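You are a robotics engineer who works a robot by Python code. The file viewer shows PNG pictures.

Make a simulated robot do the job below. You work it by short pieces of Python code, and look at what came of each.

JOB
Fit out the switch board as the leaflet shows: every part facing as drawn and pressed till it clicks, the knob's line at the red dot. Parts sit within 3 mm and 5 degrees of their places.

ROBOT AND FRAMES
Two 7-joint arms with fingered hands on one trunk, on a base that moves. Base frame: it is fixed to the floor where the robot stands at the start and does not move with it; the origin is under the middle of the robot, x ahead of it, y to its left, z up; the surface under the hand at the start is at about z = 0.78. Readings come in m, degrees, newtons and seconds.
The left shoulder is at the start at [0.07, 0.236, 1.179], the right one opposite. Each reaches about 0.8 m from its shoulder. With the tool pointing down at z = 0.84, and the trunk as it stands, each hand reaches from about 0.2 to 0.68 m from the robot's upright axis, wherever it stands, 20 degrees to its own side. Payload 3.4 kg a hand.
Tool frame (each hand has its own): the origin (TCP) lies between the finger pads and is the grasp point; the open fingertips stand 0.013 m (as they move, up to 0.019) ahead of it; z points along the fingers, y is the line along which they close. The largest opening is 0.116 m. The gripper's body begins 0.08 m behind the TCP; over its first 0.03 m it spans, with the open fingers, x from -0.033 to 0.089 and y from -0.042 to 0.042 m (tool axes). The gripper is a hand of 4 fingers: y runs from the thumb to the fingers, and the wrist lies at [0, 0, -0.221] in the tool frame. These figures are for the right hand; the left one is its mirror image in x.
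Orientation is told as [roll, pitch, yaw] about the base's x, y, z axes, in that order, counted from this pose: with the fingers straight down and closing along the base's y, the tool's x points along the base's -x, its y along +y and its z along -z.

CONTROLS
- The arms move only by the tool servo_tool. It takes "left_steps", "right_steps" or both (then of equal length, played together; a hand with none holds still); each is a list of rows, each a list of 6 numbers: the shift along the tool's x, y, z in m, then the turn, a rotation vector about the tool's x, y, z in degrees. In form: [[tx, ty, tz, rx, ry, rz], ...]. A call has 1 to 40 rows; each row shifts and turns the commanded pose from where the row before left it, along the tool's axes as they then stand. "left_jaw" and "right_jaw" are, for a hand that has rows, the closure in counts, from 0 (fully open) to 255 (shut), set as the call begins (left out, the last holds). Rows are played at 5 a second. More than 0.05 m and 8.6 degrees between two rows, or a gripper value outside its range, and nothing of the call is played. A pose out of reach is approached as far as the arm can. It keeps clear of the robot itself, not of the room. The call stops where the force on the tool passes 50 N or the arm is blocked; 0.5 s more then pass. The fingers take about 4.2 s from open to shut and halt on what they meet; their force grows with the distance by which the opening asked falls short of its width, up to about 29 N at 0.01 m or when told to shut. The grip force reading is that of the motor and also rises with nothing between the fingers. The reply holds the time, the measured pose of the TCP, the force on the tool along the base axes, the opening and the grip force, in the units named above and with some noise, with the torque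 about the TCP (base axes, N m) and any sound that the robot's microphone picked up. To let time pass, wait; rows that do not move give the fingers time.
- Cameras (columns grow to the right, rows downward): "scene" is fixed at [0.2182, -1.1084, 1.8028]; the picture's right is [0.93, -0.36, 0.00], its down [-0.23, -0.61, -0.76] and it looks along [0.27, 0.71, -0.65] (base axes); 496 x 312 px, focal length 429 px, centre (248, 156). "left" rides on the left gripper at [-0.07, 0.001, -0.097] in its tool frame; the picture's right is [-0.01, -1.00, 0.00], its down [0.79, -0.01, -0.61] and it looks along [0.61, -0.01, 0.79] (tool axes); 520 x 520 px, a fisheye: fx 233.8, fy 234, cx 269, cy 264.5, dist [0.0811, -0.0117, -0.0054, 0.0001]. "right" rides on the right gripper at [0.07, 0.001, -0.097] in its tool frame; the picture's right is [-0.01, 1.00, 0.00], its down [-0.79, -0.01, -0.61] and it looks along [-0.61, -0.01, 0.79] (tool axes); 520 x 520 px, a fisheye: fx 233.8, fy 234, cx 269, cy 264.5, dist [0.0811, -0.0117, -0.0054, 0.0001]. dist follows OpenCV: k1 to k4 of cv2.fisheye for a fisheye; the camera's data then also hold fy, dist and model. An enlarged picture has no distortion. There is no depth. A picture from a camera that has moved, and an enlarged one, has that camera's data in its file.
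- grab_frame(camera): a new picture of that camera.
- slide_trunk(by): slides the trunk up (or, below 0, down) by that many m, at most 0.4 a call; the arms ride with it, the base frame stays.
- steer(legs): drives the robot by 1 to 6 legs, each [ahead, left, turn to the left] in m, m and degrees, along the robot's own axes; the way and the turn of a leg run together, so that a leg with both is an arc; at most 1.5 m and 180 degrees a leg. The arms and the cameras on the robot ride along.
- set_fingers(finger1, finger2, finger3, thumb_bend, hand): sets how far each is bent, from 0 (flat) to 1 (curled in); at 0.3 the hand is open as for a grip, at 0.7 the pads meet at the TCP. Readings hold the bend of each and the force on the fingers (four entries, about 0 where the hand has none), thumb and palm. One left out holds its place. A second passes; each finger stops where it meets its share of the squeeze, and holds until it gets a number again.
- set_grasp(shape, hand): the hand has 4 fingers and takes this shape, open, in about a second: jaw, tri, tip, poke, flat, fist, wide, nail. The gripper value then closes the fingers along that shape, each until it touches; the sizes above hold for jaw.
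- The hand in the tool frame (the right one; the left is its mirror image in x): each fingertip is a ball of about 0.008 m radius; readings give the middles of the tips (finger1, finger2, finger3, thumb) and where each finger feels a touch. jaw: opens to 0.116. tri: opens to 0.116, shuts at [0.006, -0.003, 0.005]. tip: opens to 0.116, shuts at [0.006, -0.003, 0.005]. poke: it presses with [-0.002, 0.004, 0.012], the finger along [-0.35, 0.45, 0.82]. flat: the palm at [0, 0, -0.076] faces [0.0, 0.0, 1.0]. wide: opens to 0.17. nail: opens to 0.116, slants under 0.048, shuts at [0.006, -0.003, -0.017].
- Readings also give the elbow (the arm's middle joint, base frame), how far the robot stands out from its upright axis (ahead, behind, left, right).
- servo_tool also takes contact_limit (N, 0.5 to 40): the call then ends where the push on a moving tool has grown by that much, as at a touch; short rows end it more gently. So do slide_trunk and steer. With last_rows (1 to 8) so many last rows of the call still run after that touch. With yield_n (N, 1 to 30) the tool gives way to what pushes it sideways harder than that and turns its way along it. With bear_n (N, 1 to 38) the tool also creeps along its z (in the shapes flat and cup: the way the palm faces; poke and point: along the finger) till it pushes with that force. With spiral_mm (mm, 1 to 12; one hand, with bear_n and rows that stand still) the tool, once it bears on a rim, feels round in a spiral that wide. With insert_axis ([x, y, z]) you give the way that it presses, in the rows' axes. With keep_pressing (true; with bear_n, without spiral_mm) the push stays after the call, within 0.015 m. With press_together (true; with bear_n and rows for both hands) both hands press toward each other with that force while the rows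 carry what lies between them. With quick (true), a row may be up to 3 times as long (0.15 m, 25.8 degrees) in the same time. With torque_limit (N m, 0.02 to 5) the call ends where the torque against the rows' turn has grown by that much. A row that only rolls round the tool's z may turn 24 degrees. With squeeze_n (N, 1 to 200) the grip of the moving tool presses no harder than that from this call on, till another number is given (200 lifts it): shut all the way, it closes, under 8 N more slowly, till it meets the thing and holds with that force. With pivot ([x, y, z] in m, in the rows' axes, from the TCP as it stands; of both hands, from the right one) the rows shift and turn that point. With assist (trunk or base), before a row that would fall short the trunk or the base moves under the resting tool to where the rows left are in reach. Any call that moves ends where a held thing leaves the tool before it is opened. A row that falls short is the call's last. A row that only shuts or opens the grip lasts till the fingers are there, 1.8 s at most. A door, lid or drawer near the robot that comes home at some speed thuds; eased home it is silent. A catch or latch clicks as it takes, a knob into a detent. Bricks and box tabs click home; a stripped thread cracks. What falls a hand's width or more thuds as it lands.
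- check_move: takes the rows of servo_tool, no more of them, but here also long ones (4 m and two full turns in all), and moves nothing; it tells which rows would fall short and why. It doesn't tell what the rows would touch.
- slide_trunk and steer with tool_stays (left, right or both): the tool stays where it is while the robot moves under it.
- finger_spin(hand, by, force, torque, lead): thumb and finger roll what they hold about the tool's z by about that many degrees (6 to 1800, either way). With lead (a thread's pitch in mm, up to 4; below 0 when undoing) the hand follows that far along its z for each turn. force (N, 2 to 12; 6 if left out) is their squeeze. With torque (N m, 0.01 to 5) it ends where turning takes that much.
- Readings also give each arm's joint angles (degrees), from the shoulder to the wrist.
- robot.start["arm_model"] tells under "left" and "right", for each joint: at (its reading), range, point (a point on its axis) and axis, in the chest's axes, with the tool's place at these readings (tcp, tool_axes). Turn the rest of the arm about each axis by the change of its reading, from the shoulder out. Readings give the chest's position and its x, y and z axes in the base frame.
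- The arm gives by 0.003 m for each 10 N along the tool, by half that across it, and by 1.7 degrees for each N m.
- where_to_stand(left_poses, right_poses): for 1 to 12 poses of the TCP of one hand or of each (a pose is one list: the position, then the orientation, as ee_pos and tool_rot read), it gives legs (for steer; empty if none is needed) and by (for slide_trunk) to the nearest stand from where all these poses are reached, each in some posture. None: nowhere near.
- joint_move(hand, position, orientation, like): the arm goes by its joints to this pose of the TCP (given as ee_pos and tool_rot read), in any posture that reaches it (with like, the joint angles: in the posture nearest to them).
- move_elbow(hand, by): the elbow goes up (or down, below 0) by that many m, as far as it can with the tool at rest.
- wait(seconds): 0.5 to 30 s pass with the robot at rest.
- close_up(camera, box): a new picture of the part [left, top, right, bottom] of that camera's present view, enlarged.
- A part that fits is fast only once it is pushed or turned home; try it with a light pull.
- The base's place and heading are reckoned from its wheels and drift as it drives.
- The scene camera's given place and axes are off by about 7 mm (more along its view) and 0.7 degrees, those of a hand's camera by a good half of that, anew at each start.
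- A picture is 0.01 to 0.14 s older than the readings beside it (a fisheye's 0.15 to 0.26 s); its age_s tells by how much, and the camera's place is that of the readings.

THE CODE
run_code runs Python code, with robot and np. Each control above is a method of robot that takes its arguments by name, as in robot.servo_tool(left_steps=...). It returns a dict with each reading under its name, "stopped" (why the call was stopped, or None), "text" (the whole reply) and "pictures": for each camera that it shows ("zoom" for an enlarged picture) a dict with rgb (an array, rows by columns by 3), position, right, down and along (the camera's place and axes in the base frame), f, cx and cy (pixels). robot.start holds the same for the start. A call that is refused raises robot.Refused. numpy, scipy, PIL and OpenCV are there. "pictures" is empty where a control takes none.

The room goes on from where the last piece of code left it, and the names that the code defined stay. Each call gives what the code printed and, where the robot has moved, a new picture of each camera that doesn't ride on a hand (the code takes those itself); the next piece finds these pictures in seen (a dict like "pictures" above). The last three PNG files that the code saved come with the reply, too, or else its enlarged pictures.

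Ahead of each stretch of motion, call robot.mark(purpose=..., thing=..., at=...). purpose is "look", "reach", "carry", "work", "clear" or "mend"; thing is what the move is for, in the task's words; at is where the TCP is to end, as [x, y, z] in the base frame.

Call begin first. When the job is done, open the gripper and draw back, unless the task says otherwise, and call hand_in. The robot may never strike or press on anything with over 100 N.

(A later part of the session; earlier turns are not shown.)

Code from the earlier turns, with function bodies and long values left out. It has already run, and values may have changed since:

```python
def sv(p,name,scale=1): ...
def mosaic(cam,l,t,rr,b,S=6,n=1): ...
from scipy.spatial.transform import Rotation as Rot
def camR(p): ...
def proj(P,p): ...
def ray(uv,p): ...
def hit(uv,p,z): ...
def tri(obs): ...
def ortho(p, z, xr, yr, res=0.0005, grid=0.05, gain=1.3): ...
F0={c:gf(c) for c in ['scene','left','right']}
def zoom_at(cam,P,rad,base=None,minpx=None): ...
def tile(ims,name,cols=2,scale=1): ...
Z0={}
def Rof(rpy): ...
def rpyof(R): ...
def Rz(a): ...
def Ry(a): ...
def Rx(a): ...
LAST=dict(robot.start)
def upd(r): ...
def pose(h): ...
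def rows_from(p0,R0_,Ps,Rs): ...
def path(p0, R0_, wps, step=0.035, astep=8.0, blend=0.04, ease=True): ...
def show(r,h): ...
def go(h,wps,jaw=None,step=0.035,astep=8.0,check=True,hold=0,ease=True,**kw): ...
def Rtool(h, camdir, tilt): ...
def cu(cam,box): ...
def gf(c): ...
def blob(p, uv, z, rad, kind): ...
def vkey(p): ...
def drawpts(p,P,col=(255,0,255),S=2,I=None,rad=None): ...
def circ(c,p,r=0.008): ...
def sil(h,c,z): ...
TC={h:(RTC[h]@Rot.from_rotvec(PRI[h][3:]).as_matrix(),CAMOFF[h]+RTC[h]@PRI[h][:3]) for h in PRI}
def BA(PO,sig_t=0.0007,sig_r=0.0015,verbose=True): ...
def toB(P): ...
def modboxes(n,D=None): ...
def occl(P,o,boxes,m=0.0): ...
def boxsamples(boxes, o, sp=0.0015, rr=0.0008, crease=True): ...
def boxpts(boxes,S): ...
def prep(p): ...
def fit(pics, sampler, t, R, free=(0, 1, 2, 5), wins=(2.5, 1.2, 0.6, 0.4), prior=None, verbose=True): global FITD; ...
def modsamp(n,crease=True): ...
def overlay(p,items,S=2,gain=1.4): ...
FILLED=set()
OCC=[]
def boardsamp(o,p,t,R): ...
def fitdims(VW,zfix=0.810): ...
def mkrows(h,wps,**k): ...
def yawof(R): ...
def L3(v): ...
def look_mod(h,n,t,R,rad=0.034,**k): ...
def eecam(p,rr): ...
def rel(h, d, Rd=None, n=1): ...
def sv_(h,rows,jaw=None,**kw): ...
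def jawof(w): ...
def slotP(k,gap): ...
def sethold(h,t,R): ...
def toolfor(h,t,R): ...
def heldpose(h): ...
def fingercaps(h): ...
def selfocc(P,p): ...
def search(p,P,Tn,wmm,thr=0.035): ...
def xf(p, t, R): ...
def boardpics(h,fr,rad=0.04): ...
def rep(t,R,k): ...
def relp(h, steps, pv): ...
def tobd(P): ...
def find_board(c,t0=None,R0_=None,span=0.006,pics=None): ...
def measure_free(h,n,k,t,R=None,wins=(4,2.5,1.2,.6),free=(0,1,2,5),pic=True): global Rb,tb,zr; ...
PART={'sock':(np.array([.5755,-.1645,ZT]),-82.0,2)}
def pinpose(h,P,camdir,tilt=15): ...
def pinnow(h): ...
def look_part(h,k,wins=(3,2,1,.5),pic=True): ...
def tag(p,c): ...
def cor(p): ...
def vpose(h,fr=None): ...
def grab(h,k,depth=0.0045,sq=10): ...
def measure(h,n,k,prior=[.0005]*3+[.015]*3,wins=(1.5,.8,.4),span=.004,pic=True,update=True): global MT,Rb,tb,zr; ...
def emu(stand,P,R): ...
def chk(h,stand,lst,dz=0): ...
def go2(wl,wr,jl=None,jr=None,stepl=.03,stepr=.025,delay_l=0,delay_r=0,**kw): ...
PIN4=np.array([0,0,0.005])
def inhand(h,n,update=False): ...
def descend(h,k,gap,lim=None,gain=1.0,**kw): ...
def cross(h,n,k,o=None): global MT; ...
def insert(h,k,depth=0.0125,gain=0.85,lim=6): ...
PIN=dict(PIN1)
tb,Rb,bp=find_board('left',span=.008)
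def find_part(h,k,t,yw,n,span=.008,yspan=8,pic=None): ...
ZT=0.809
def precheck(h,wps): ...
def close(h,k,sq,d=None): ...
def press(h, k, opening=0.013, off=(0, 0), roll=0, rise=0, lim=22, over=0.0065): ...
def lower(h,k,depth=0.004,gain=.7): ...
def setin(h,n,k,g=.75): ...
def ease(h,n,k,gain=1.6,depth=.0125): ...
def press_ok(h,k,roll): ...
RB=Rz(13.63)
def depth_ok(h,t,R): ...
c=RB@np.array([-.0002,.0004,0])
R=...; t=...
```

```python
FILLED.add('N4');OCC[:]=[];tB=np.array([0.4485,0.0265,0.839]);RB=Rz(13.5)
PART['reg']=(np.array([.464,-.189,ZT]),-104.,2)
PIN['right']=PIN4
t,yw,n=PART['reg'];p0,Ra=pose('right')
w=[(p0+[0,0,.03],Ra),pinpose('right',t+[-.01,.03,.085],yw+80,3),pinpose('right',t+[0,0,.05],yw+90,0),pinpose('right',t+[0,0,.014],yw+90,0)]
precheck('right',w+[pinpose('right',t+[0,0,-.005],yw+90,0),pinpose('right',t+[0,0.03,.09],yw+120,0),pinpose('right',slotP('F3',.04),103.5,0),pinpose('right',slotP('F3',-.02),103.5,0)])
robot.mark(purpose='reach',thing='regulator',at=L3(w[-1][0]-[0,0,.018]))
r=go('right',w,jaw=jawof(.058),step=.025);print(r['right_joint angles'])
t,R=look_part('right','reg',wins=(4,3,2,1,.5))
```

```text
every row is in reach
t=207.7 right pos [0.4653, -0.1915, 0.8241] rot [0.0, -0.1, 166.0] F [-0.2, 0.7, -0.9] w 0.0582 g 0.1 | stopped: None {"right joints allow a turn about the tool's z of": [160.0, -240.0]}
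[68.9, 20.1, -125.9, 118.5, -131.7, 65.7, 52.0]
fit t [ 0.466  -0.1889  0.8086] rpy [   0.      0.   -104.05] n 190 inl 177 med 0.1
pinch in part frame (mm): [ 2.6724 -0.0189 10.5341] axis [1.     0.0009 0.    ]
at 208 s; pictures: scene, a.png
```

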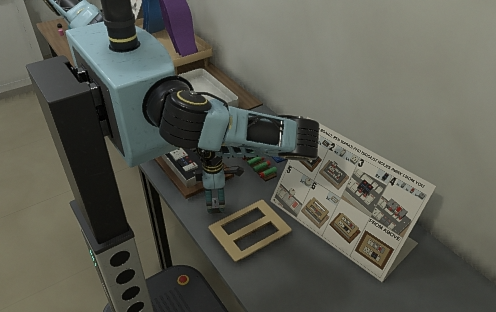

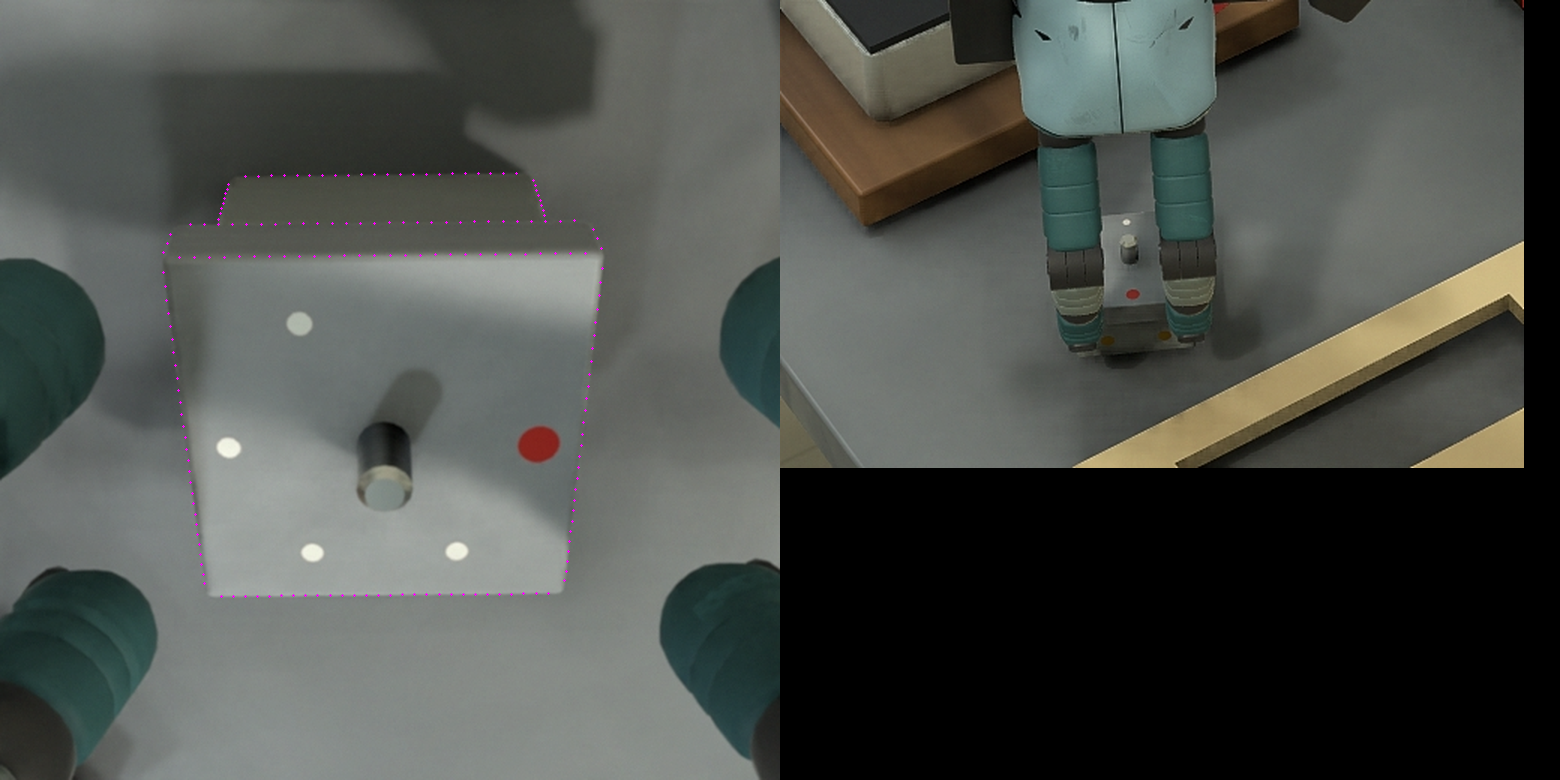

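```python
ZREG=(cor(zoom_at('right',t+[0,0,.004],.012,cor(gf('right')))),t.copy(),R.copy())
e=lower('right','reg',0.0035,gain=.6)
if abs(e[1])<2.1 and -6<e[2]<-1.8:
    t,R=close('right','reg',10)
    if min(np.array(LAST['right_finger forces'])[[0,1,2,4]])>4:
        T=slotP('F3',0.018)
        w=[toolfor('right',t+[0,0.0,0.06],Rz(-98)),toolfor('right',t+[.01,.04,0.10],Rz(-70)),toolfor('right',T+[0,0,0.02],RB),toolfor('right',T,RB)]
        robot.mark(purpose='carry',thing='regulator',at=L3(w[-1][0]-[0,0,0.03]))
        r=sv_('right',rel('right',[0,0,.010],n=2),squeeze_n=10)
        if inhand('right',2,update=True):
            r=go('right',w,step=0.025,squeeze_n=10)
            if not r['stopped']: t,R=measure('right',2,'F3',span=.006)
```

```text
t=208.9 right pos [0.4658, -0.1865, 0.812] rot [0.0, -0.1, 166.0] F [-0.5, 0.4, -0.5] w 0.0582 g 0.1 | stopped: None {"right joints allow a turn about the tool's z of": [160.0, -240.0]}
fit t [ 0.4664 -0.1874  0.8089] rpy [   0.     0.  -103.8] n 177 inl 165 med 0.09
pinch in part frame (mm): [-0.7751 -0.8    -1.8965] axis [ 1.     -0.0035  0.    ]
t=210.2 right pos [0.4659, -0.1866, 0.8119] rot [-0.1, -0.1, 166.0] F [0.1, 0.2, 0.2] w 0.0406 g 9.7 | stopped: None {'left_mean force': [0.03, -0.29, 0.01], 'right_mean force': [-0.09, -0.03, -0.09], 'right_touch': [[0.0194, 0.0225, 0.0045], [-0.0192, 0.0235, 0.0055], [-0.0185, -0.0214, 0.0045], [0.0179, -0.0217, 0.004]], "right joints allow a turn about the tool's z of": [160.0, -240.0]}
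[[0.0194, 0.0286, 0.0042], [-0.0189, 0.028, 0.0054], [-0.0184, -0.0275, 0.0039], [0.02, -0.0268, 0.0035]] [8.8, 8.8, 8.5, 0.0, 9.0, 0.0]
fit t [ 0.4649 -0.187   0.8086] rpy [   0.      0.   -104.59] n 126 inl 120 med 0.07
pinch in part frame (mm): [-0.6492  0.9067 -1.7438] axis [ 0.9999  0.0103 -0.0017]
t=211.1 right pos [0.466, -0.1897, 0.8226] rot [-0.1, -0.1, 166.0] F [0.5, 0.7, -0.4] w 0.0407 g 10.0 | stopped: None {'right_touch': [[0.0197, 0.0227, 0.0036], [-0.0175, 0.0228, 0.005], [-0.0192, -0.0213, 0.0042], [0.019, -0.0223, 0.0038]], "right joints allow a turn about the tool's z of": [160.0, -240.0]}
in-hand change mm [0.0196 0.9472 2.386 ] deg [-0.2004  0.9294 -0.4282] [9.2, 9.2, 8.7, 0.0, 9.7, 0.0]
at 211 s; pictures: scene, a.png
```

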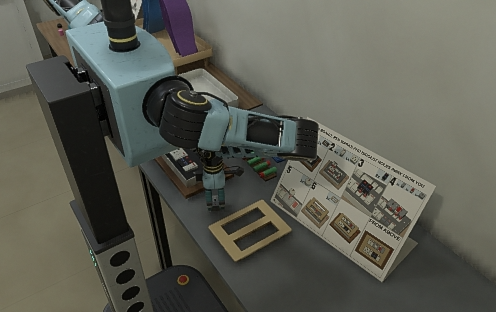

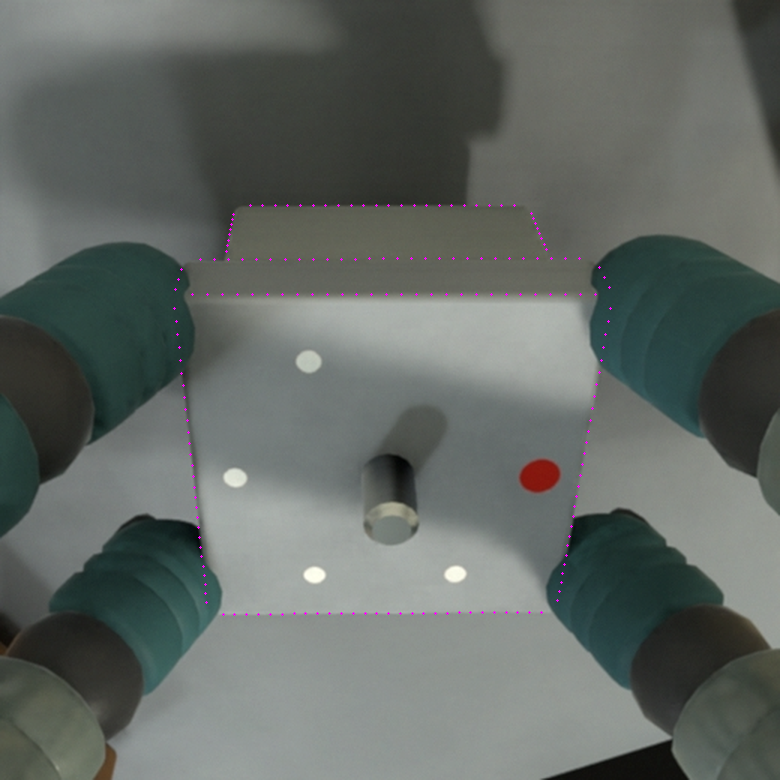

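```python
def dotsamp():
    P=[];T=[]
    for a,rad in [(0,.00225),(-60,.00135),(-120,.00135),(180,.00135),(120,.00135)]:
        c=Rz(a)@np.array([.0175,0,0])
        for b in np.linspace(0,6.283,20,endpoint=False): P.append(c+[rad*np.cos(b),rad*np.sin(b),.0001]);T.append([-np.sin(b),np.cos(b),0])
    return np.array(P),np.array(T),np.ones(len(P))*1.3
_modsamp=modsamp;ISREG=True
def modsamp(n,crease=True):
    f=_modsamp(n,crease)
    if n==2 and ISREG: return lambda o,p,t,R:tuple(np.concatenate(z) for z in zip(f(o,p,t,R),dotsamp()))
    return f
inhand('right',2,update=True);ok=inhand('right',2,update=True)
t2,R2=heldpose('right');print(R2.T@(pinnow('right')-t2)*1000,Rot.from_matrix(R2).as_euler('xyz',degrees=True))
if ok:
    w=[toolfor('right',t+[0,0.0,0.06],Rz(-98)),toolfor('right',t+[.01,.04,0.10],Rz(-70)),toolfor('right',T+[0,0,0.02],RB),toolfor('right',T,RB)]
    r=go('right',w,step=0.025,squeeze_n=10)
    if not r['stopped']: t,R=measure('right',2,'F3',span=.006)
```

```text
in-hand change mm [-0.0009 -0.1304  0.2885] deg [ 0.6527 -0.3275  0.3438] [9.2, 9.2, 8.7, 0.0, 9.7, 0.0]
in-hand change mm [-0.0071  0.0032  0.0346] deg [ 0.0965 -0.1067  0.0457] [9.2, 9.2, 8.7, 0.0, 9.7, 0.0]
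[-0.6266  0.0426 -4.4596] [   0.5504    0.4932 -104.6323]
t=215.4 right pos [0.4826, 0.0366, 0.8874] rot [0.4, -0.5, -75.8] F [0.0, -0.5, -0.2] w 0.0407 g 9.7 | stopped: None {'right_touch': [[0.0195, 0.023, 0.0047], [-0.0194, 0.0234, 0.0051], [-0.0189, -0.022, 0.0046], [0.0177, -0.0218, 0.0036]], "right joints allow a turn about the tool's z of": [260.0, -90.0]}
fit t [0.4486 0.0284 0.8408] rpy [-0.01  0.35 13.75] n 526 inl 492 med 0.57
   bottom off slot (mm) [ 0.5064 -0.1666 17.2902] rot [ 0.1627 -0.3651 -0.1792]
fit t [0.4829 0.0346 0.8854] rpy [ 0.13 -0.13 13.26] n 267 inl 261 med 0.1
   bottom off slot (mm) [ 0.4283 -0.066  17.4493] rot [ 0.1307 -0.1336 -0.2429]
at 215 s; pictures: scene, a.png
```

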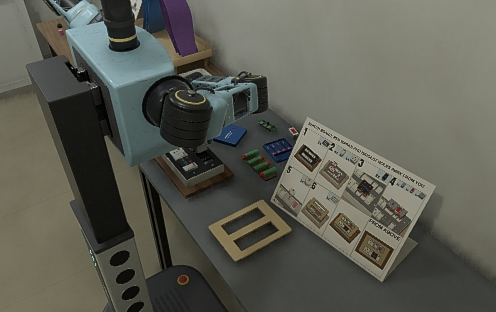

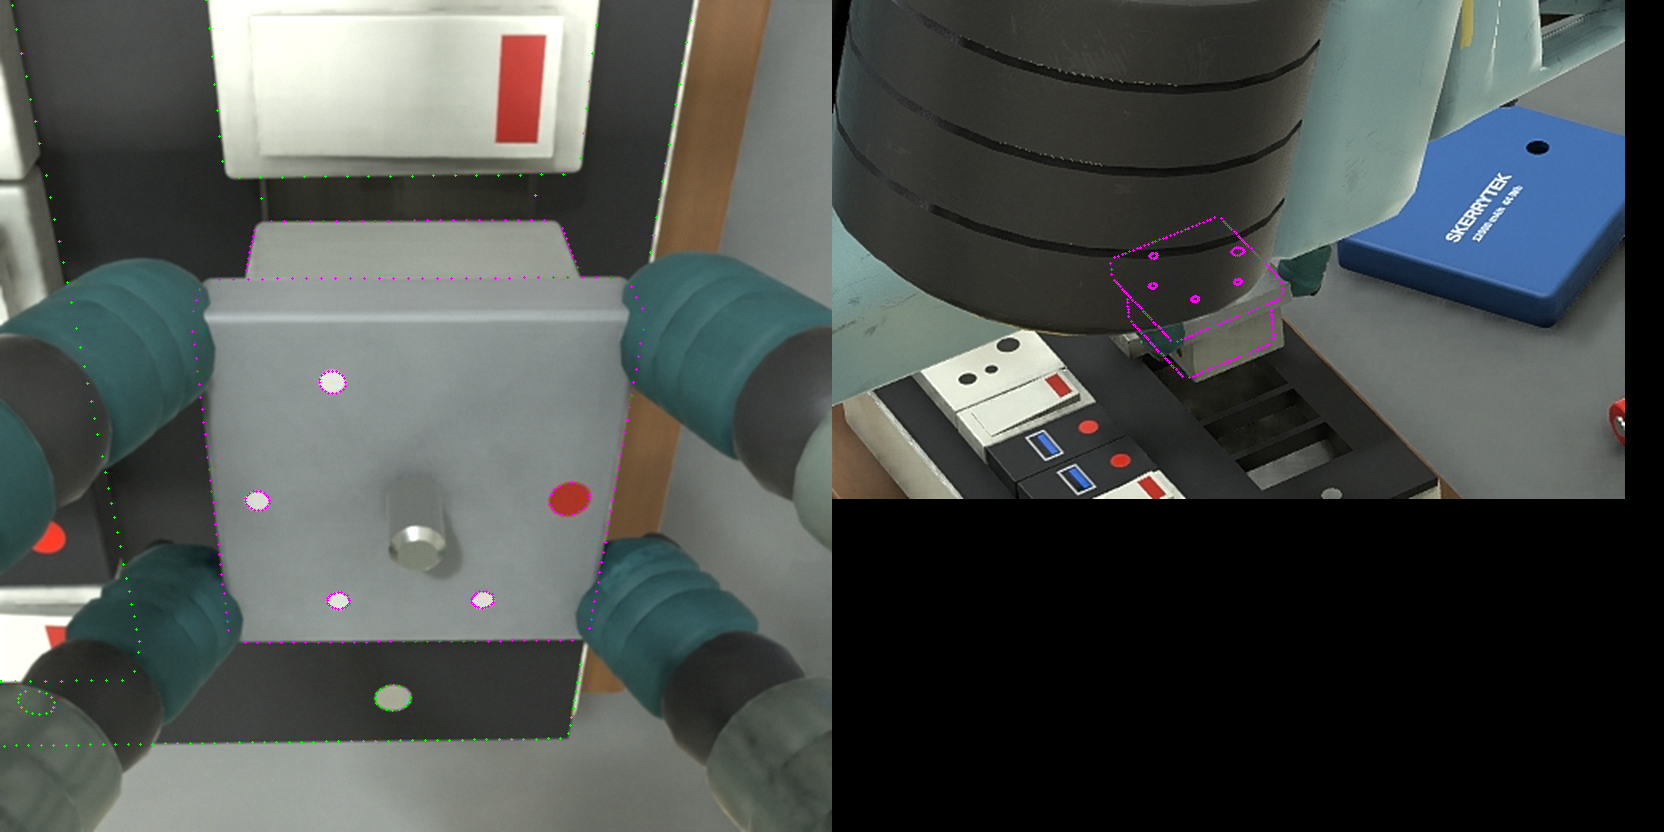

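```python
THING='regulator'
e=setin('right',2,'F3',g=.7)
if e[2]<-.008:
    r=press('right','F3',opening=.014,off=(0,-.001),lim=26)
    t,R=measure_free('right',2,'F3',slotP('F3',-.0195),wins=(2,1,.6))
```

```text
t=216.3 right pos [0.482, 0.0358, 0.8723] rot [0.3, -0.5, -75.9] F [0.4, 0.7, 0.3] w 0.0407 g 10.0 | stopped: None {'right_touch': [[0.019, 0.0229, 0.0043], [-0.0189, 0.0228, 0.0047], [-0.0192, -0.022, 0.0044], [0.0184, -0.0223, 0.0036]], "right joints allow a turn about the tool's z of": [260.0, -90.0]}
fit t [0.4492 0.0284 0.8381] rpy [ 0.15  0.33 13.58] n 583 inl 553 med 0.46
   bottom off slot (mm) [-0.9157 -0.4328  5.057 ] rot [-0.0254 -0.0082 -0.1752]
fit t [0.4817 0.0341 0.8731] rpy [-0.11 -0.06 13.34] n 246 inl 243 med 0.17
   bottom off slot (mm) [-0.926  -0.4257  5.0854] rot [-0.1121 -0.0639 -0.1643]
t=218.0 right pos [0.4817, 0.037, 0.8554] rot [0.3, -0.6, -75.9] F [-0.3, -1.1, 0.4] w 0.0407 g 9.8 | stopped: None {'right_touch': [[0.0192, 0.0236, 0.0034], [-0.0188, 0.0231, 0.004], [-0.019, -0.0225, 0.0041], [0.0177, -0.0221, 0.0037]], "right joints allow a turn about the tool's z of": [200.0, -80.0]}
fit t [0.4476 0.0285 0.8391] rpy [ 0.02  0.29 13.55] n 599 inl 543 med 0.62
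   bottom off slot (mm) [  0.7419   0.2559 -12.9048] rot [-0.0803 -0.0281 -0.1382]
fit t [0.483  0.035  0.8552] rpy [-0.09 -0.13 13.56] n 203 inl 201 med 0.07
   bottom off slot (mm) [  0.5687   0.2059 -12.7979] rot [-0.0871 -0.1268  0.0611]
t=219.7 right pos [0.4806, 0.037, 0.8755] rot [0.5, -0.5, -75.9] F [-0.2, 0.3, 0.6] w 0.0511 g 0.2 | stopped: None {"right joints allow a turn about the tool's z of": [230.0, -90.0]}
t=221.2 right pos [0.4805, 0.0371, 0.8753] rot [0.4, -0.5, -75.9] F [0.8, -0.2, -0.7] w 0.0119 g 0.0 | stopped: None {'left_mean force': [-0.1, 0.02, -0.17], 'right_mean force': [0.11, -0.08, -0.12], "right joints allow a turn about the tool's z of": [230.0, -90.0]}
[[0.0195, 0.0143, 0.0041], [-0.019, 0.0146, 0.006], [-0.0187, -0.0131, 0.0047], [0.0188, -0.0146, 0.0053]]
fit t [0.4472 0.0283 0.8404] rpy [ 0.03  0.28 13.65] n 420 inl 393 med 0.6
tips over the seated top (mm) [-0.7023  0.6858 21.0331]
t=222.8 right pos [0.4807, 0.0361, 0.8617] rot [0.5, -0.2, -75.9] F [0.0, -0.9, 23.0] w 0.0157 g 0.2 | stopped: None {'right_touch': [[0.0181, 0.0164, 0.0145], [-0.0179, 0.0157, 0.0142], [-0.0169, -0.0163, 0.0137], [0.0196, -0.0158, 0.0131]], "right joints allow a turn about the tool's z of": [210.0, -80.0], 'heard': 'snap'}
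[6.9, 3.5, 4.6, 0.1, 8.3, 0.0]
fit t [0.447  0.029  0.8403] rpy [ 0.02 -0.01 13.6 ] n 521 inl 485 med 0.48
top above grid (mm), centred fit: 9.4
fit t [0.4827 0.0345 0.8482] rpy [ 0.    0.   13.31] n 98 inl 85 med 0.51
   bottom off slot (mm) [  0.1067  -0.1732 -19.8   ] rot [ 0.      0.     -0.1914]
at 223 s; pictures: scene, a.png
```

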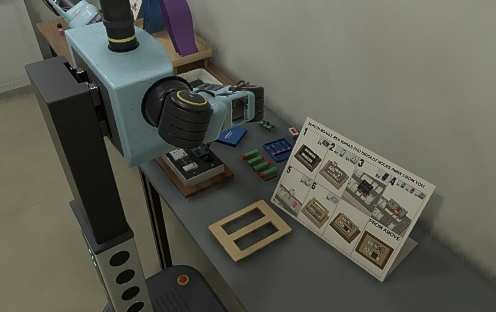

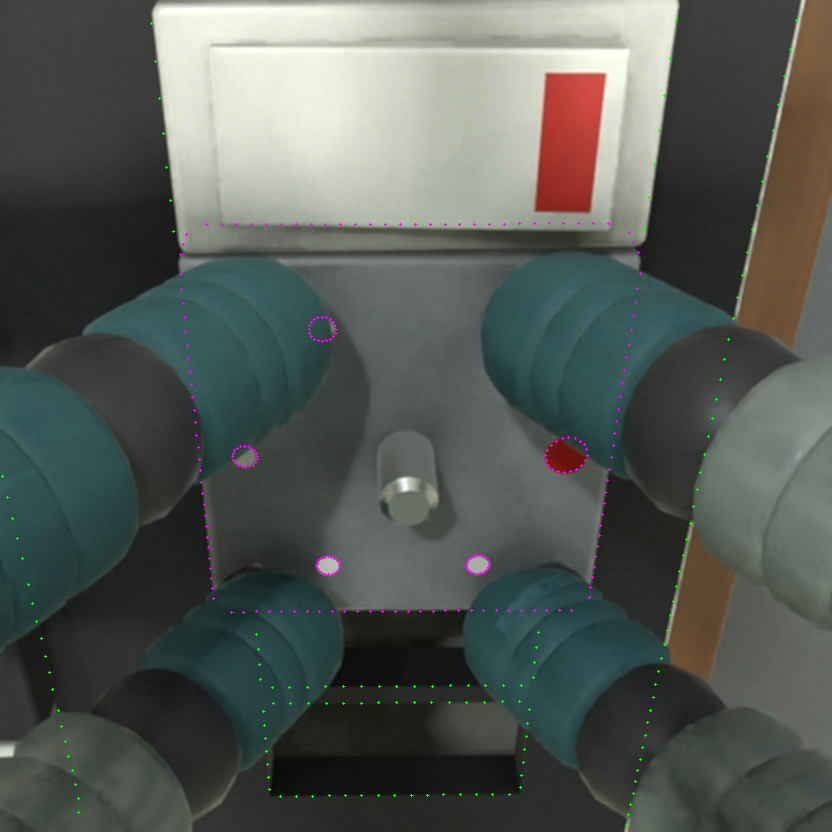

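```python
FILLED.add('F3');OCC[:]=[];tB=np.array([0.448,0.0272,0.839]);RB=Rz(13.58)
ZSH=xf(cor(zoom_at('right',slotP('F3',-.016),.012,cor(gf('right')))),tb,Rb)
K=slotP('F3',-.005)
for cd in (283,300,315,330,345):
    R_=Rtool('right',cd,0);P=np.array([.53,-.315,.97]);d=(R_@TC['right'][0]).T@(K-P-R_@TC['right'][1]);q=dict(F0['right']);q.update(position=np.zeros(3),right=[1,0,0],down=[0,1,0],along=[0,0,1]);print(cd,proj(d,q)*2)
p0,Ra=pose('right')
wr=[(p0+[0,0,.04],Ra),(np.array([.50,-.12,.96]),Rtool('right',35,0)),(np.array([.535,-.315,.99]),Rtool('right',345,0))]
precheck('right',wr)
```

```text
283 [512.3344 751.5854]
300 [401.8574 736.1448]
315 [305.7399 704.6631]
330 [212.8015 654.7347]
345 [126.3818 584.1267]
right hand would fall short: row 3 (row 3: joint 4 at its end (1 is at the shoulder); short by 0.041 m and 10.0 degrees; the last pose is in reach with the trunk moved by 0.05 m; with assist the robot looks for a place from which the rows are in reach)
at 223 s; pictures: scene, 1095_zoom.png
```

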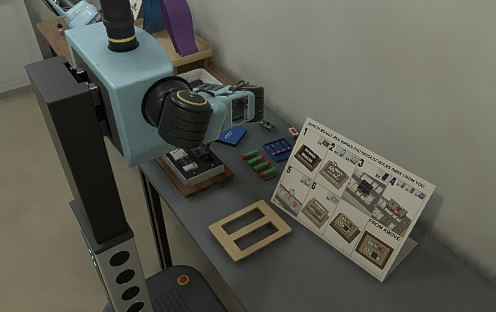

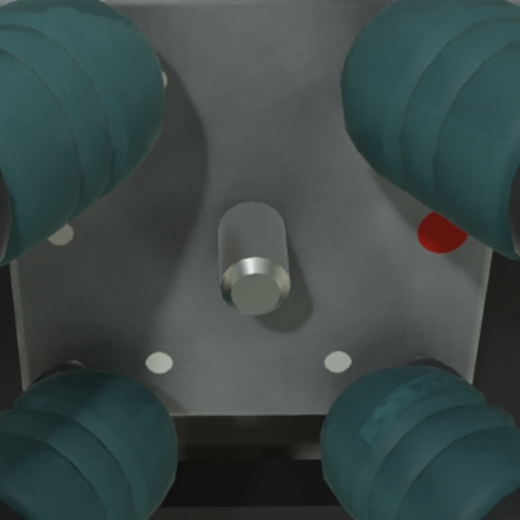

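```python
wr=[(p0+[0,0,.04],Ra),(np.array([.53,-.12,.95]),Rtool('right',50,0)),(np.array([.585,-.30,.975]),Rtool('right',358,0))]
ISREG=False
t,yw,n=PART['blank'];wl=[pinpose('left',t+[0,0,.008],yw+90,18)]
robot.mark(purpose='reach',thing='blank',at=L3(wl[-1][0]-[0,0,.012]))
r=go2(wl,wr,jr=0,stepl=.012,stepr=.035,delay_l=9)
t,R=look_part('left','blank',pic=False)
e=lower('left','blank',0.0038,gain=.6)
if abs(e[1])<3 and -5.5<e[2]<-1.8: t,R=close('left','blank',8)
```

```text
t=226.6 left pos [0.3214, 0.1363, 0.8263] rot [0.2, 17.8, 106.9] F [0.0, 0.1, -0.6] w 0.0569 g 0.0 | stopped: None {"left joints allow a turn about the tool's z of": [220.0, -120.0], "right joints allow a turn about the tool's z of": [170.0, -170.0]}
t=226.6 right pos [0.5888, -0.3006, 0.9707] rot [0.5, 0.0, 178.0] F [0.2, -0.5, 0.2] w 0.1156 g 0.1 | stopped: None {"left joints allow a turn about the tool's z of": [220.0, -120.0], "right joints allow a turn about the tool's z of": [170.0, -170.0]}
fit t [0.3155 0.1522 0.8081] rpy [ 0.    0.   16.58] n 182 inl 181 med 0.04
pinch in part frame (mm): [ 0.9967 -0.3291  7.6805] axis [-1.     -0.0045  0.0033]
t=227.5 left pos [0.3206, 0.1364, 0.815] rot [0.2, 17.9, 106.9] F [-0.3, -0.7, 0.2] w 0.0569 g 0.1 | stopped: None {"left joints allow a turn about the tool's z of": [220.0, -120.0]}
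fit t [0.3149 0.1522 0.8064] rpy [ 0.    0.   16.66] n 183 inl 181 med 0.12
pinch in part frame (mm): [ 0.8685 -0.2177 -1.9754] axis [-1.     -0.0032  0.0033]
t=230.5 left pos [0.3201, 0.1366, 0.8145] rot [0.2, 17.8, 106.9] F [0.6, 0.6, -0.4] w 0.0271 g 8.0 | stopped: None {'left_mean force': [-0.17, 0.07, 0.19], 'left_touch': [[-0.0191, 0.022, 0.0053], None, None, [-0.0191, -0.0236, 0.0043]], 'right_mean force': [0.11, 0.01, 0.11], "left joints allow a turn about the tool's z of": [220.0, -120.0]}
[[-0.019, 0.0285, 0.0046], [0.0188, 0.0038, 0.0037], [0.0194, -0.0081, 0.0038], [-0.0181, -0.0289, 0.0051]] [7.0, 0.1, 0.0, 0.1, 7.2, 0.1]
fit t [0.316  0.1521 0.8081] rpy [ 0.    0.   17.08] n 161 inl 152 med 0.15
pinch in part frame (mm): [-0.5984  0.5623 -4.2133] axis [-1.      0.0041  0.0033]
at 231 s; pictures: scene, a.png
```

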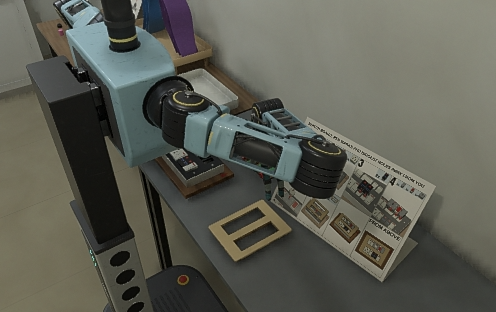

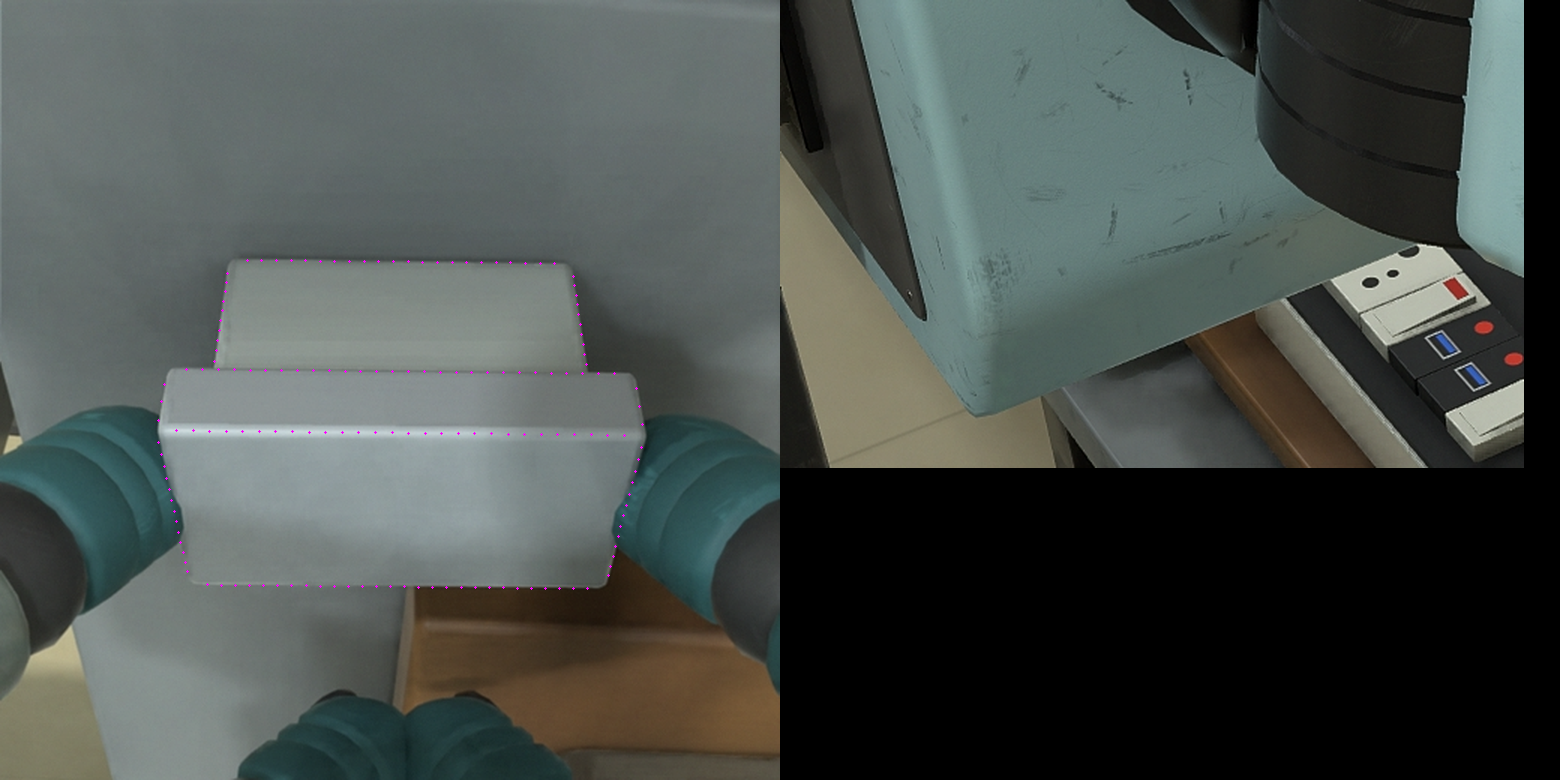

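```python
T=slotP('F5',0.016);THING='blank'
w=[toolfor('left',t+[0.005,0.003,0.06],R),toolfor('left',[.39,.155,.905],Rz(15)),toolfor('left',[.47,.06,.908],RB),toolfor('left',T+[0,0,0.02],RB),toolfor('left',T,RB)]
robot.mark(purpose='carry',thing='blank',at=L3(w[-1][0]-[0,0,0.028]))
r=sv_('left',rel('left',[0,0,.010],n=2),squeeze_n=8)
if inhand('left',1,update=True):
    r=go('left',w,step=0.027,squeeze_n=8)
    if not r['stopped']: t,R=measure('left',1,'F5',span=.006)
```

```text
t=231.3 left pos [0.3216, 0.1367, 0.8256] rot [0.2, 17.8, 106.9] F [-0.5, 0.4, -0.1] w 0.0270 g 7.6 | stopped: None {'left_touch': [[-0.0186, 0.0219, 0.0059], None, None, [-0.0187, -0.0233, 0.0033]], "left joints allow a turn about the tool's z of": [220.0, -120.0]}
in-hand change mm [-0.0404  0.3664  0.0393] deg [-0.6622  0.2499 -0.5088] [7.3, 0.1, 0.0, 0.1, 7.2, 0.1]
t=234.9 left pos [0.4973, -0.0372, 0.8923] rot [0.1, 18.2, 103.0] F [-0.4, 0.1, -0.9] w 0.0270 g 7.8 | stopped: None {'left_touch': [[-0.019, 0.0225, 0.0045], None, None, [-0.0189, -0.0229, 0.0039]], "left joints allow a turn about the tool's z of": [280.0, -150.0]}
fit t [0.4485 0.028  0.8398] rpy [-0.    0.12 13.51] n 455 inl 436 med 0.63
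   bottom off slot (mm) [-2.2021 -1.9878 17.1214] rot [-1.0565  0.0416 -0.8176]
fit t [ 0.4937 -0.0222  0.8848] rpy [-0.47 -0.04 12.77] n 155 inl 152 med 0.19
   bottom off slot (mm) [-2.1311 -1.9905 16.8356] rot [-0.4666 -0.0369 -0.8072]
at 235 s; pictures: scene, a.png
```

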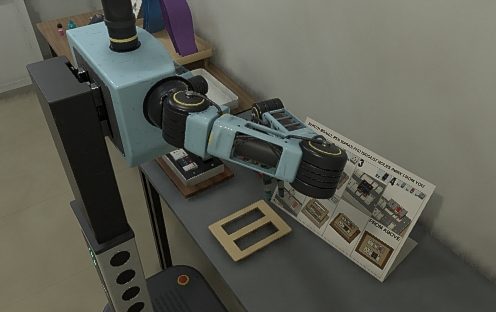

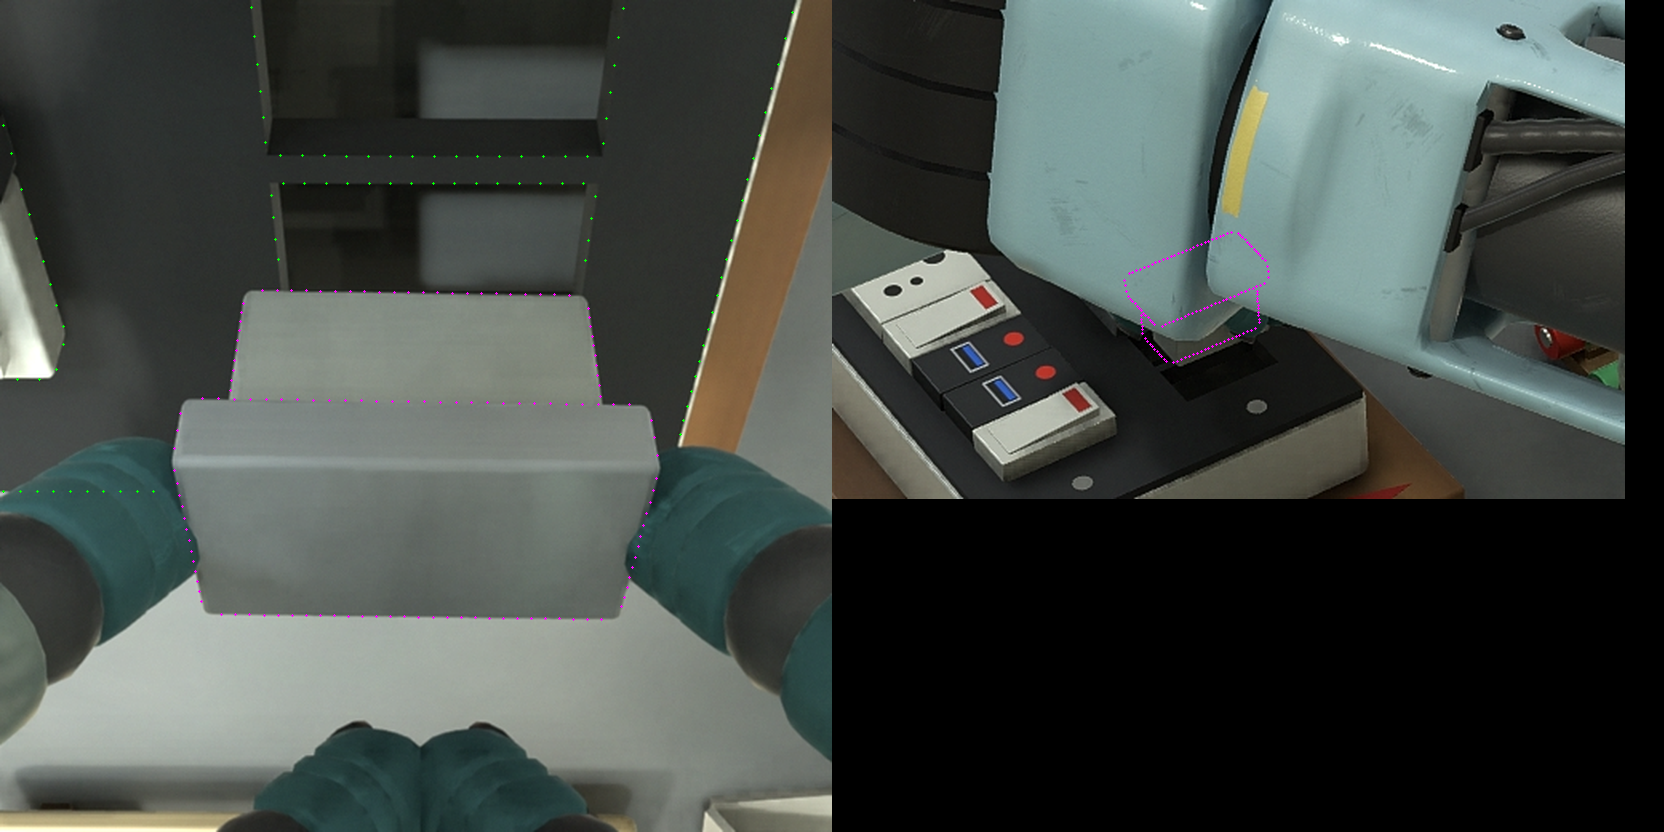

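```python
e=setin('left',1,'F5',g=.75)
if e[2]<-.008:
    r=press('left','F5',off=(0,.0005),lim=24)
    t,R=measure_free('left',1,'F5',slotP('F5',-.0195),wins=(2,1,.6))
```

```text
t=236.0 left pos [0.4992, -0.0333, 0.8794] rot [0.2, 18.1, 103.8] F [0.7, 0.1, 0.3] w 0.0270 g 8.0 | stopped: None {'left_touch': [[-0.0193, 0.0219, 0.0049], None, None, [-0.0182, -0.0228, 0.0037]], "left joints allow a turn about the tool's z of": [280.0, -150.0]}
fit t [0.4487 0.0284 0.8384] rpy [ 0.06 -0.01 13.58] n 416 inl 383 med 0.42
   bottom off slot (mm) [0.0233 1.0642 5.3852] rot [-0.4292  0.1773 -0.1008]
fit t [ 0.4952 -0.0187  0.8734] rpy [-0.45  0.21 13.54] n 157 inl 157 med 0.07
   bottom off slot (mm) [0.013  1.0922 5.3805] rot [-0.4516  0.214  -0.0434]
t=237.9 left pos [0.4971, -0.0363, 0.8632] rot [0.1, 18.1, 103.8] F [1.1, -0.2, -1.9] w 0.0271 g 8.6 | stopped: stopped in row 6 (left hand): the force on the tool changed by as much as was asked; the commanded pose now lies on the row's line, as far along as the tool got {'left_touch': [[-0.0194, 0.0218, 0.0048], None, None, [-0.0195, -0.0226, 0.0043]], "left joints allow a turn about the tool's z of": [280.0, -150.0], 'stopped in row 6 (left hand)': "the force on the tool changed by as much as was asked; the commanded pose now lies on the row's line, as far along as the tool got"}
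fit t [0.4468 0.0271 0.8377] rpy [ 0.02 -0.09 13.58] n 338 inl 319 med 0.29
   bottom off slot (mm) [ -0.5517  -0.5868 -10.2155] rot [-0.4193  0.2058 -0.0187]
fit t [ 0.4952 -0.0206  0.8581] rpy [ 1.53  0.04 13.51] n 119 inl 118 med 0.1
   bottom off slot (mm) [-0.3564  0.2236 -9.8722] rot [ 1.533   0.0391 -0.0705]
t=239.9 left pos [0.5003, -0.038, 0.8837] rot [0.1, 18.2, 103.9] F [0.6, 0.5, 0.0] w 0.0517 g 0.1 | stopped: None {"left joints allow a turn about the tool's z of": [280.0, -150.0]}
t=241.6 left pos [0.5001, -0.038, 0.8836] rot [0.1, 18.2, 103.9] F [0.2, 0.8, 0.0] w 0.0130 g 0.1 | stopped: None {'left_mean force': [0.08, -0.01, 0.12], 'right_mean force': [-0.02, -0.05, -0.04], "left joints allow a turn about the tool's z of": [280.0, -150.0]}
[[-0.0194, 0.0123, 0.0038], [0.0192, 0.0128, 0.0035], [0.0199, -0.0129, 0.0038], [-0.0181, -0.0145, 0.0051]]
fit t [0.4491 0.0254 0.8388] rpy [-0.09 -0.11 13.69] n 328 inl 298 med 0.55
tips over the seated top (mm) [-0.4838 -0.257  24.94  ]
t=243.8 left pos [0.4999, -0.0346, 0.8686] rot [0.0, 17.6, 103.6] F [1.3, -0.6, 20.6] w 0.0132 g 0.0 | stopped: None {'left_touch': [[-0.0231, 0.0159, 0.0144], None, None, [-0.0229, -0.0167, 0.0137]], "left joints allow a turn about the tool's z of": [280.0, -150.0], 'heard': 'snap'}
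[9.7, 0.0, 0.0, 0.0, 9.8, 0.0]
fit t [0.449  0.0278 0.8395] rpy [ 0.18 -0.03 13.6 ] n 381 inl 368 med 0.42
top above grid (mm), centred fit: 9.0
fit t [ 0.4951 -0.0201  0.8479] rpy [ 0.    0.   13.49] n 53 inl 53 med 0.14
   bottom off slot (mm) [ -0.2971  -0.0652 -20.082 ] rot [ 0.      0.     -0.0908]
at 244 s; pictures: scene, a.png
```

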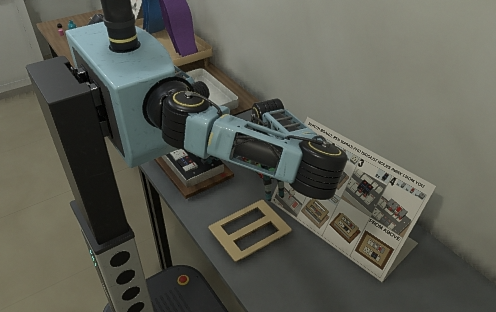

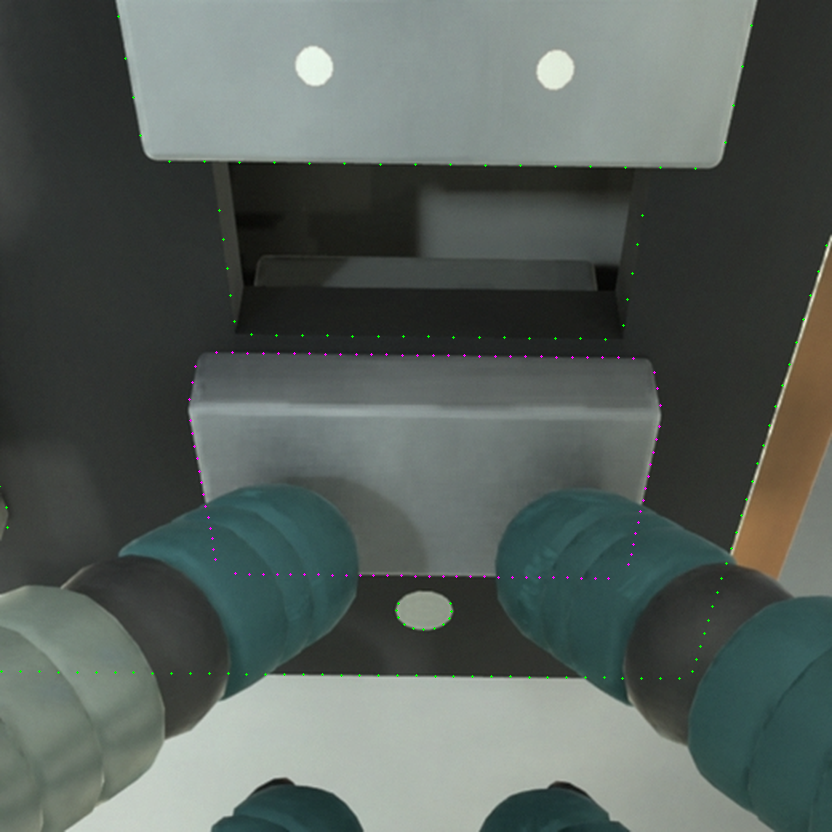

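```python
FILLED.add('F5');OCC[:]=[]
zs=cor(Z0['scene','lamp'])
im=find_part('scene','lampS',(.855,.058),90,1,pic=zs)
im2=find_part('scene','swDS',(.768,.25),11,1,pic=cor(Z0['scene','swD']))
RW=Rz(13.0)
print('lamp u',RW.T@PART['lampS'][0],'swD u',RW.T@PART['swDS'][0], 'table back corner',RW.T@hit((1293-992,129),cor(Z0['scene','swD']),.78))
t,yw,_=PART['lampS']
o=ortho(zs,.8105,(t[0]-.03,t[0]+.03),(t[1]-.035,t[1]+.035),.00015,grid=.01)
tile([im,im2,o,overlay(cor(zoom_at('scene',t,.04)),[],1)],'a.png',2,1.5)
```

```text
fit t [0.8626 0.0576 0.809 ] rpy [ 0.    0.   95.94] n 154 inl 108 med 1.23
fit t [0.776  0.2507 0.809 ] rpy [ 0.    0.   10.71] n 157 inl 133 med 0.87
lamp u [ 0.8534 -0.138   0.809 ] swD u [0.8126 0.0697 0.809 ] table back corner [0.8933 0.1116 0.78  ]
at 244 s; pictures: a.png
```

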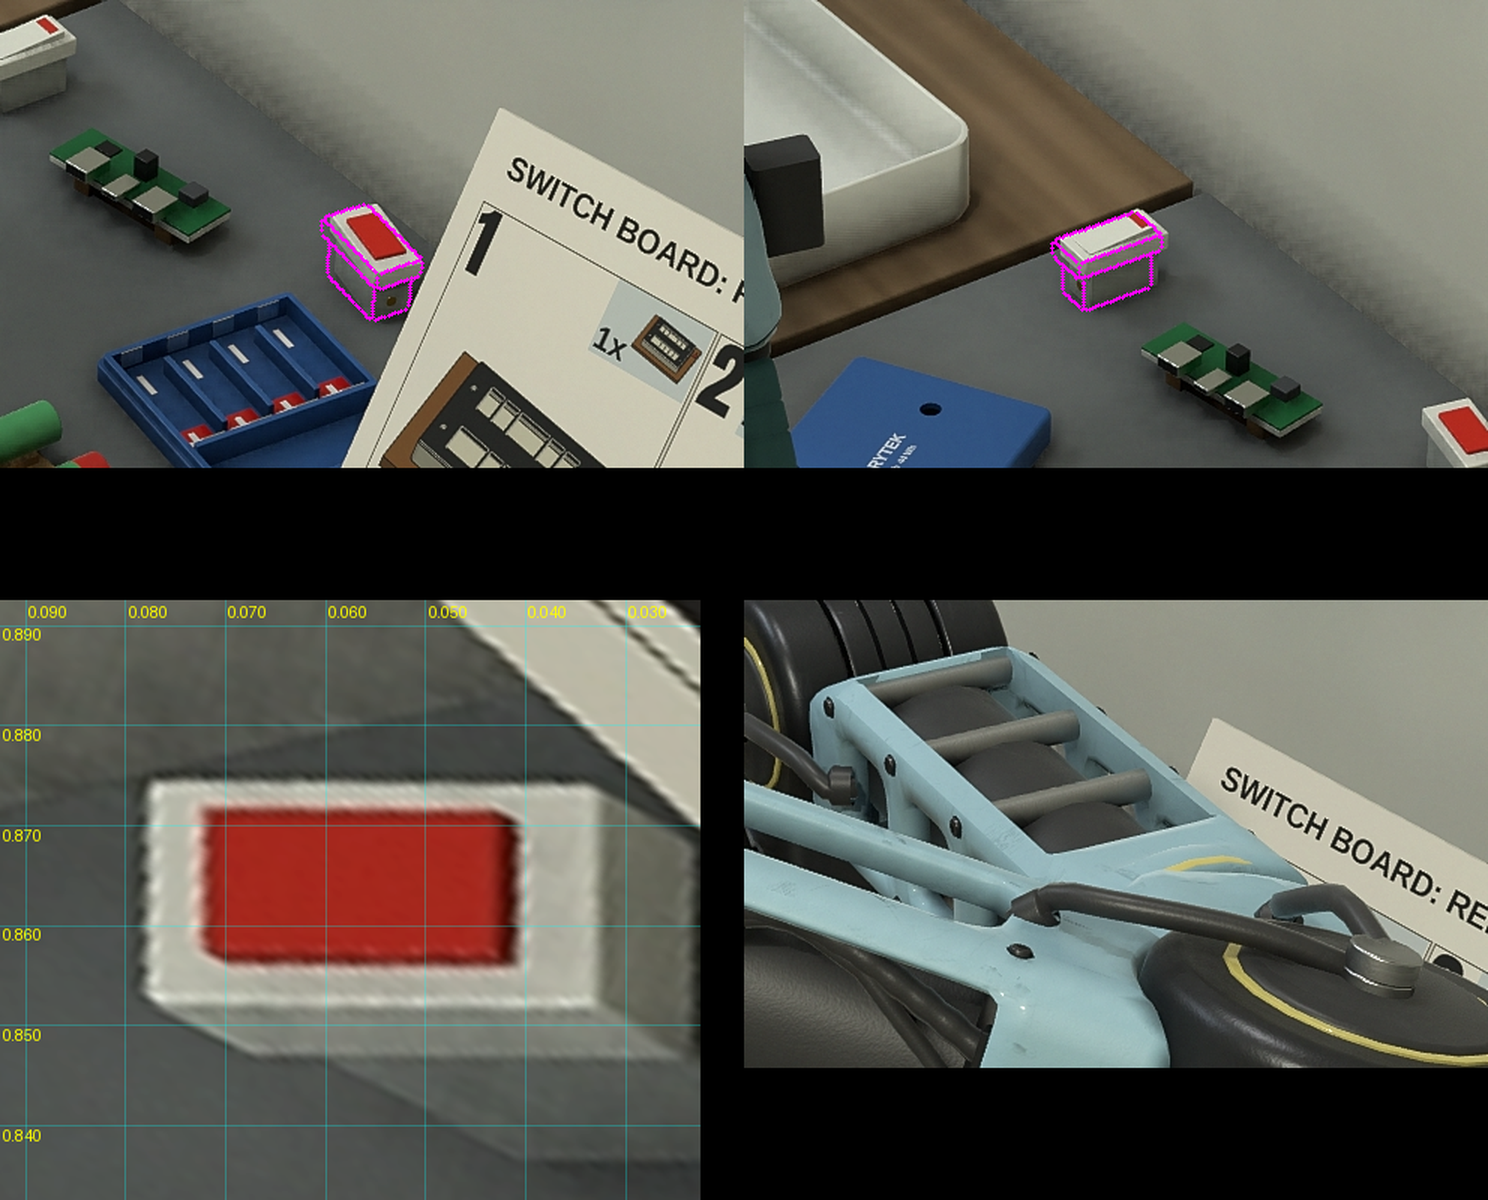

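```python
PART['lamp']=(np.array([.862,.060,ZT]),90.6,1)
t,yw,n=PART['lamp'];p0,Ra=pose('left')
w=[(p0+[0.004,0,.035],Ra),pinpose('left',[.66,.03,.95],140,26),pinpose('left',t+[-.045,0,.135],yw+90,32)]
robot.mark(purpose='reach',thing='lamp',at=L3(pinpose('left',t+[0,0,-.004],yw+90,32)[0]))
r=go('left',w,jaw=jawof(.058),step=.035,squeeze_n=8)
r=upd(robot.slide_trunk(by=-0.085));show(r,'left');print(r['left_bend'])
r=upd(robot.set_fingers(finger2=0.3,finger3=1.0,hand='left'));print(r['left_fingertips'],r['left_bend'],r['left_finger forces'])
t,R=look_part('left','lamp',wins=(4,3,2,1,.5))
f=gf('left');tile([f['rgb'],cor(zoom_at('scene',t+[-.03,0,.06],.1))['rgb']],'b.png',2,1.6)
```

```text
t=247.0 left pos [0.8283, 0.0625, 0.9514] rot [0.6, 31.9, -178.9] F [-0.7, 0.1, 1.1] w 0.0572 g 0.0 | stopped: None {"left joints allow a turn about the tool's z of": [330.0, -60.0]}
t=248.6 left pos [0.8291, 0.0625, 0.8662] rot [0.4, 31.9, -178.8] F [1.0, 0.3, 0.5] w 0.0572 g 0.1 | stopped: None {}
[0.5, 0.5, 0.5, 0.5]
[[-0.0191, 0.0367, 0.005], [0.0191, 0.0422, 0.0045], [0.0189, -0.0204, 0.0024], [-0.0181, -0.0368, 0.0043]] [0.5, 0.46, 0.62, 0.5] [0.0, 0.1, 0.0, 0.0, 0.0, 0.0]
fit t [0.8614 0.064  0.8073] rpy [ 0.    0.   89.76] n 184 inl 183 med 0.48
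pinch in part frame (mm): [-2.0452 45.44   44.1357] axis [-0.9998 -0.0196  0.0059]
at 250 s; pictures: scene, a.png, b.png
```

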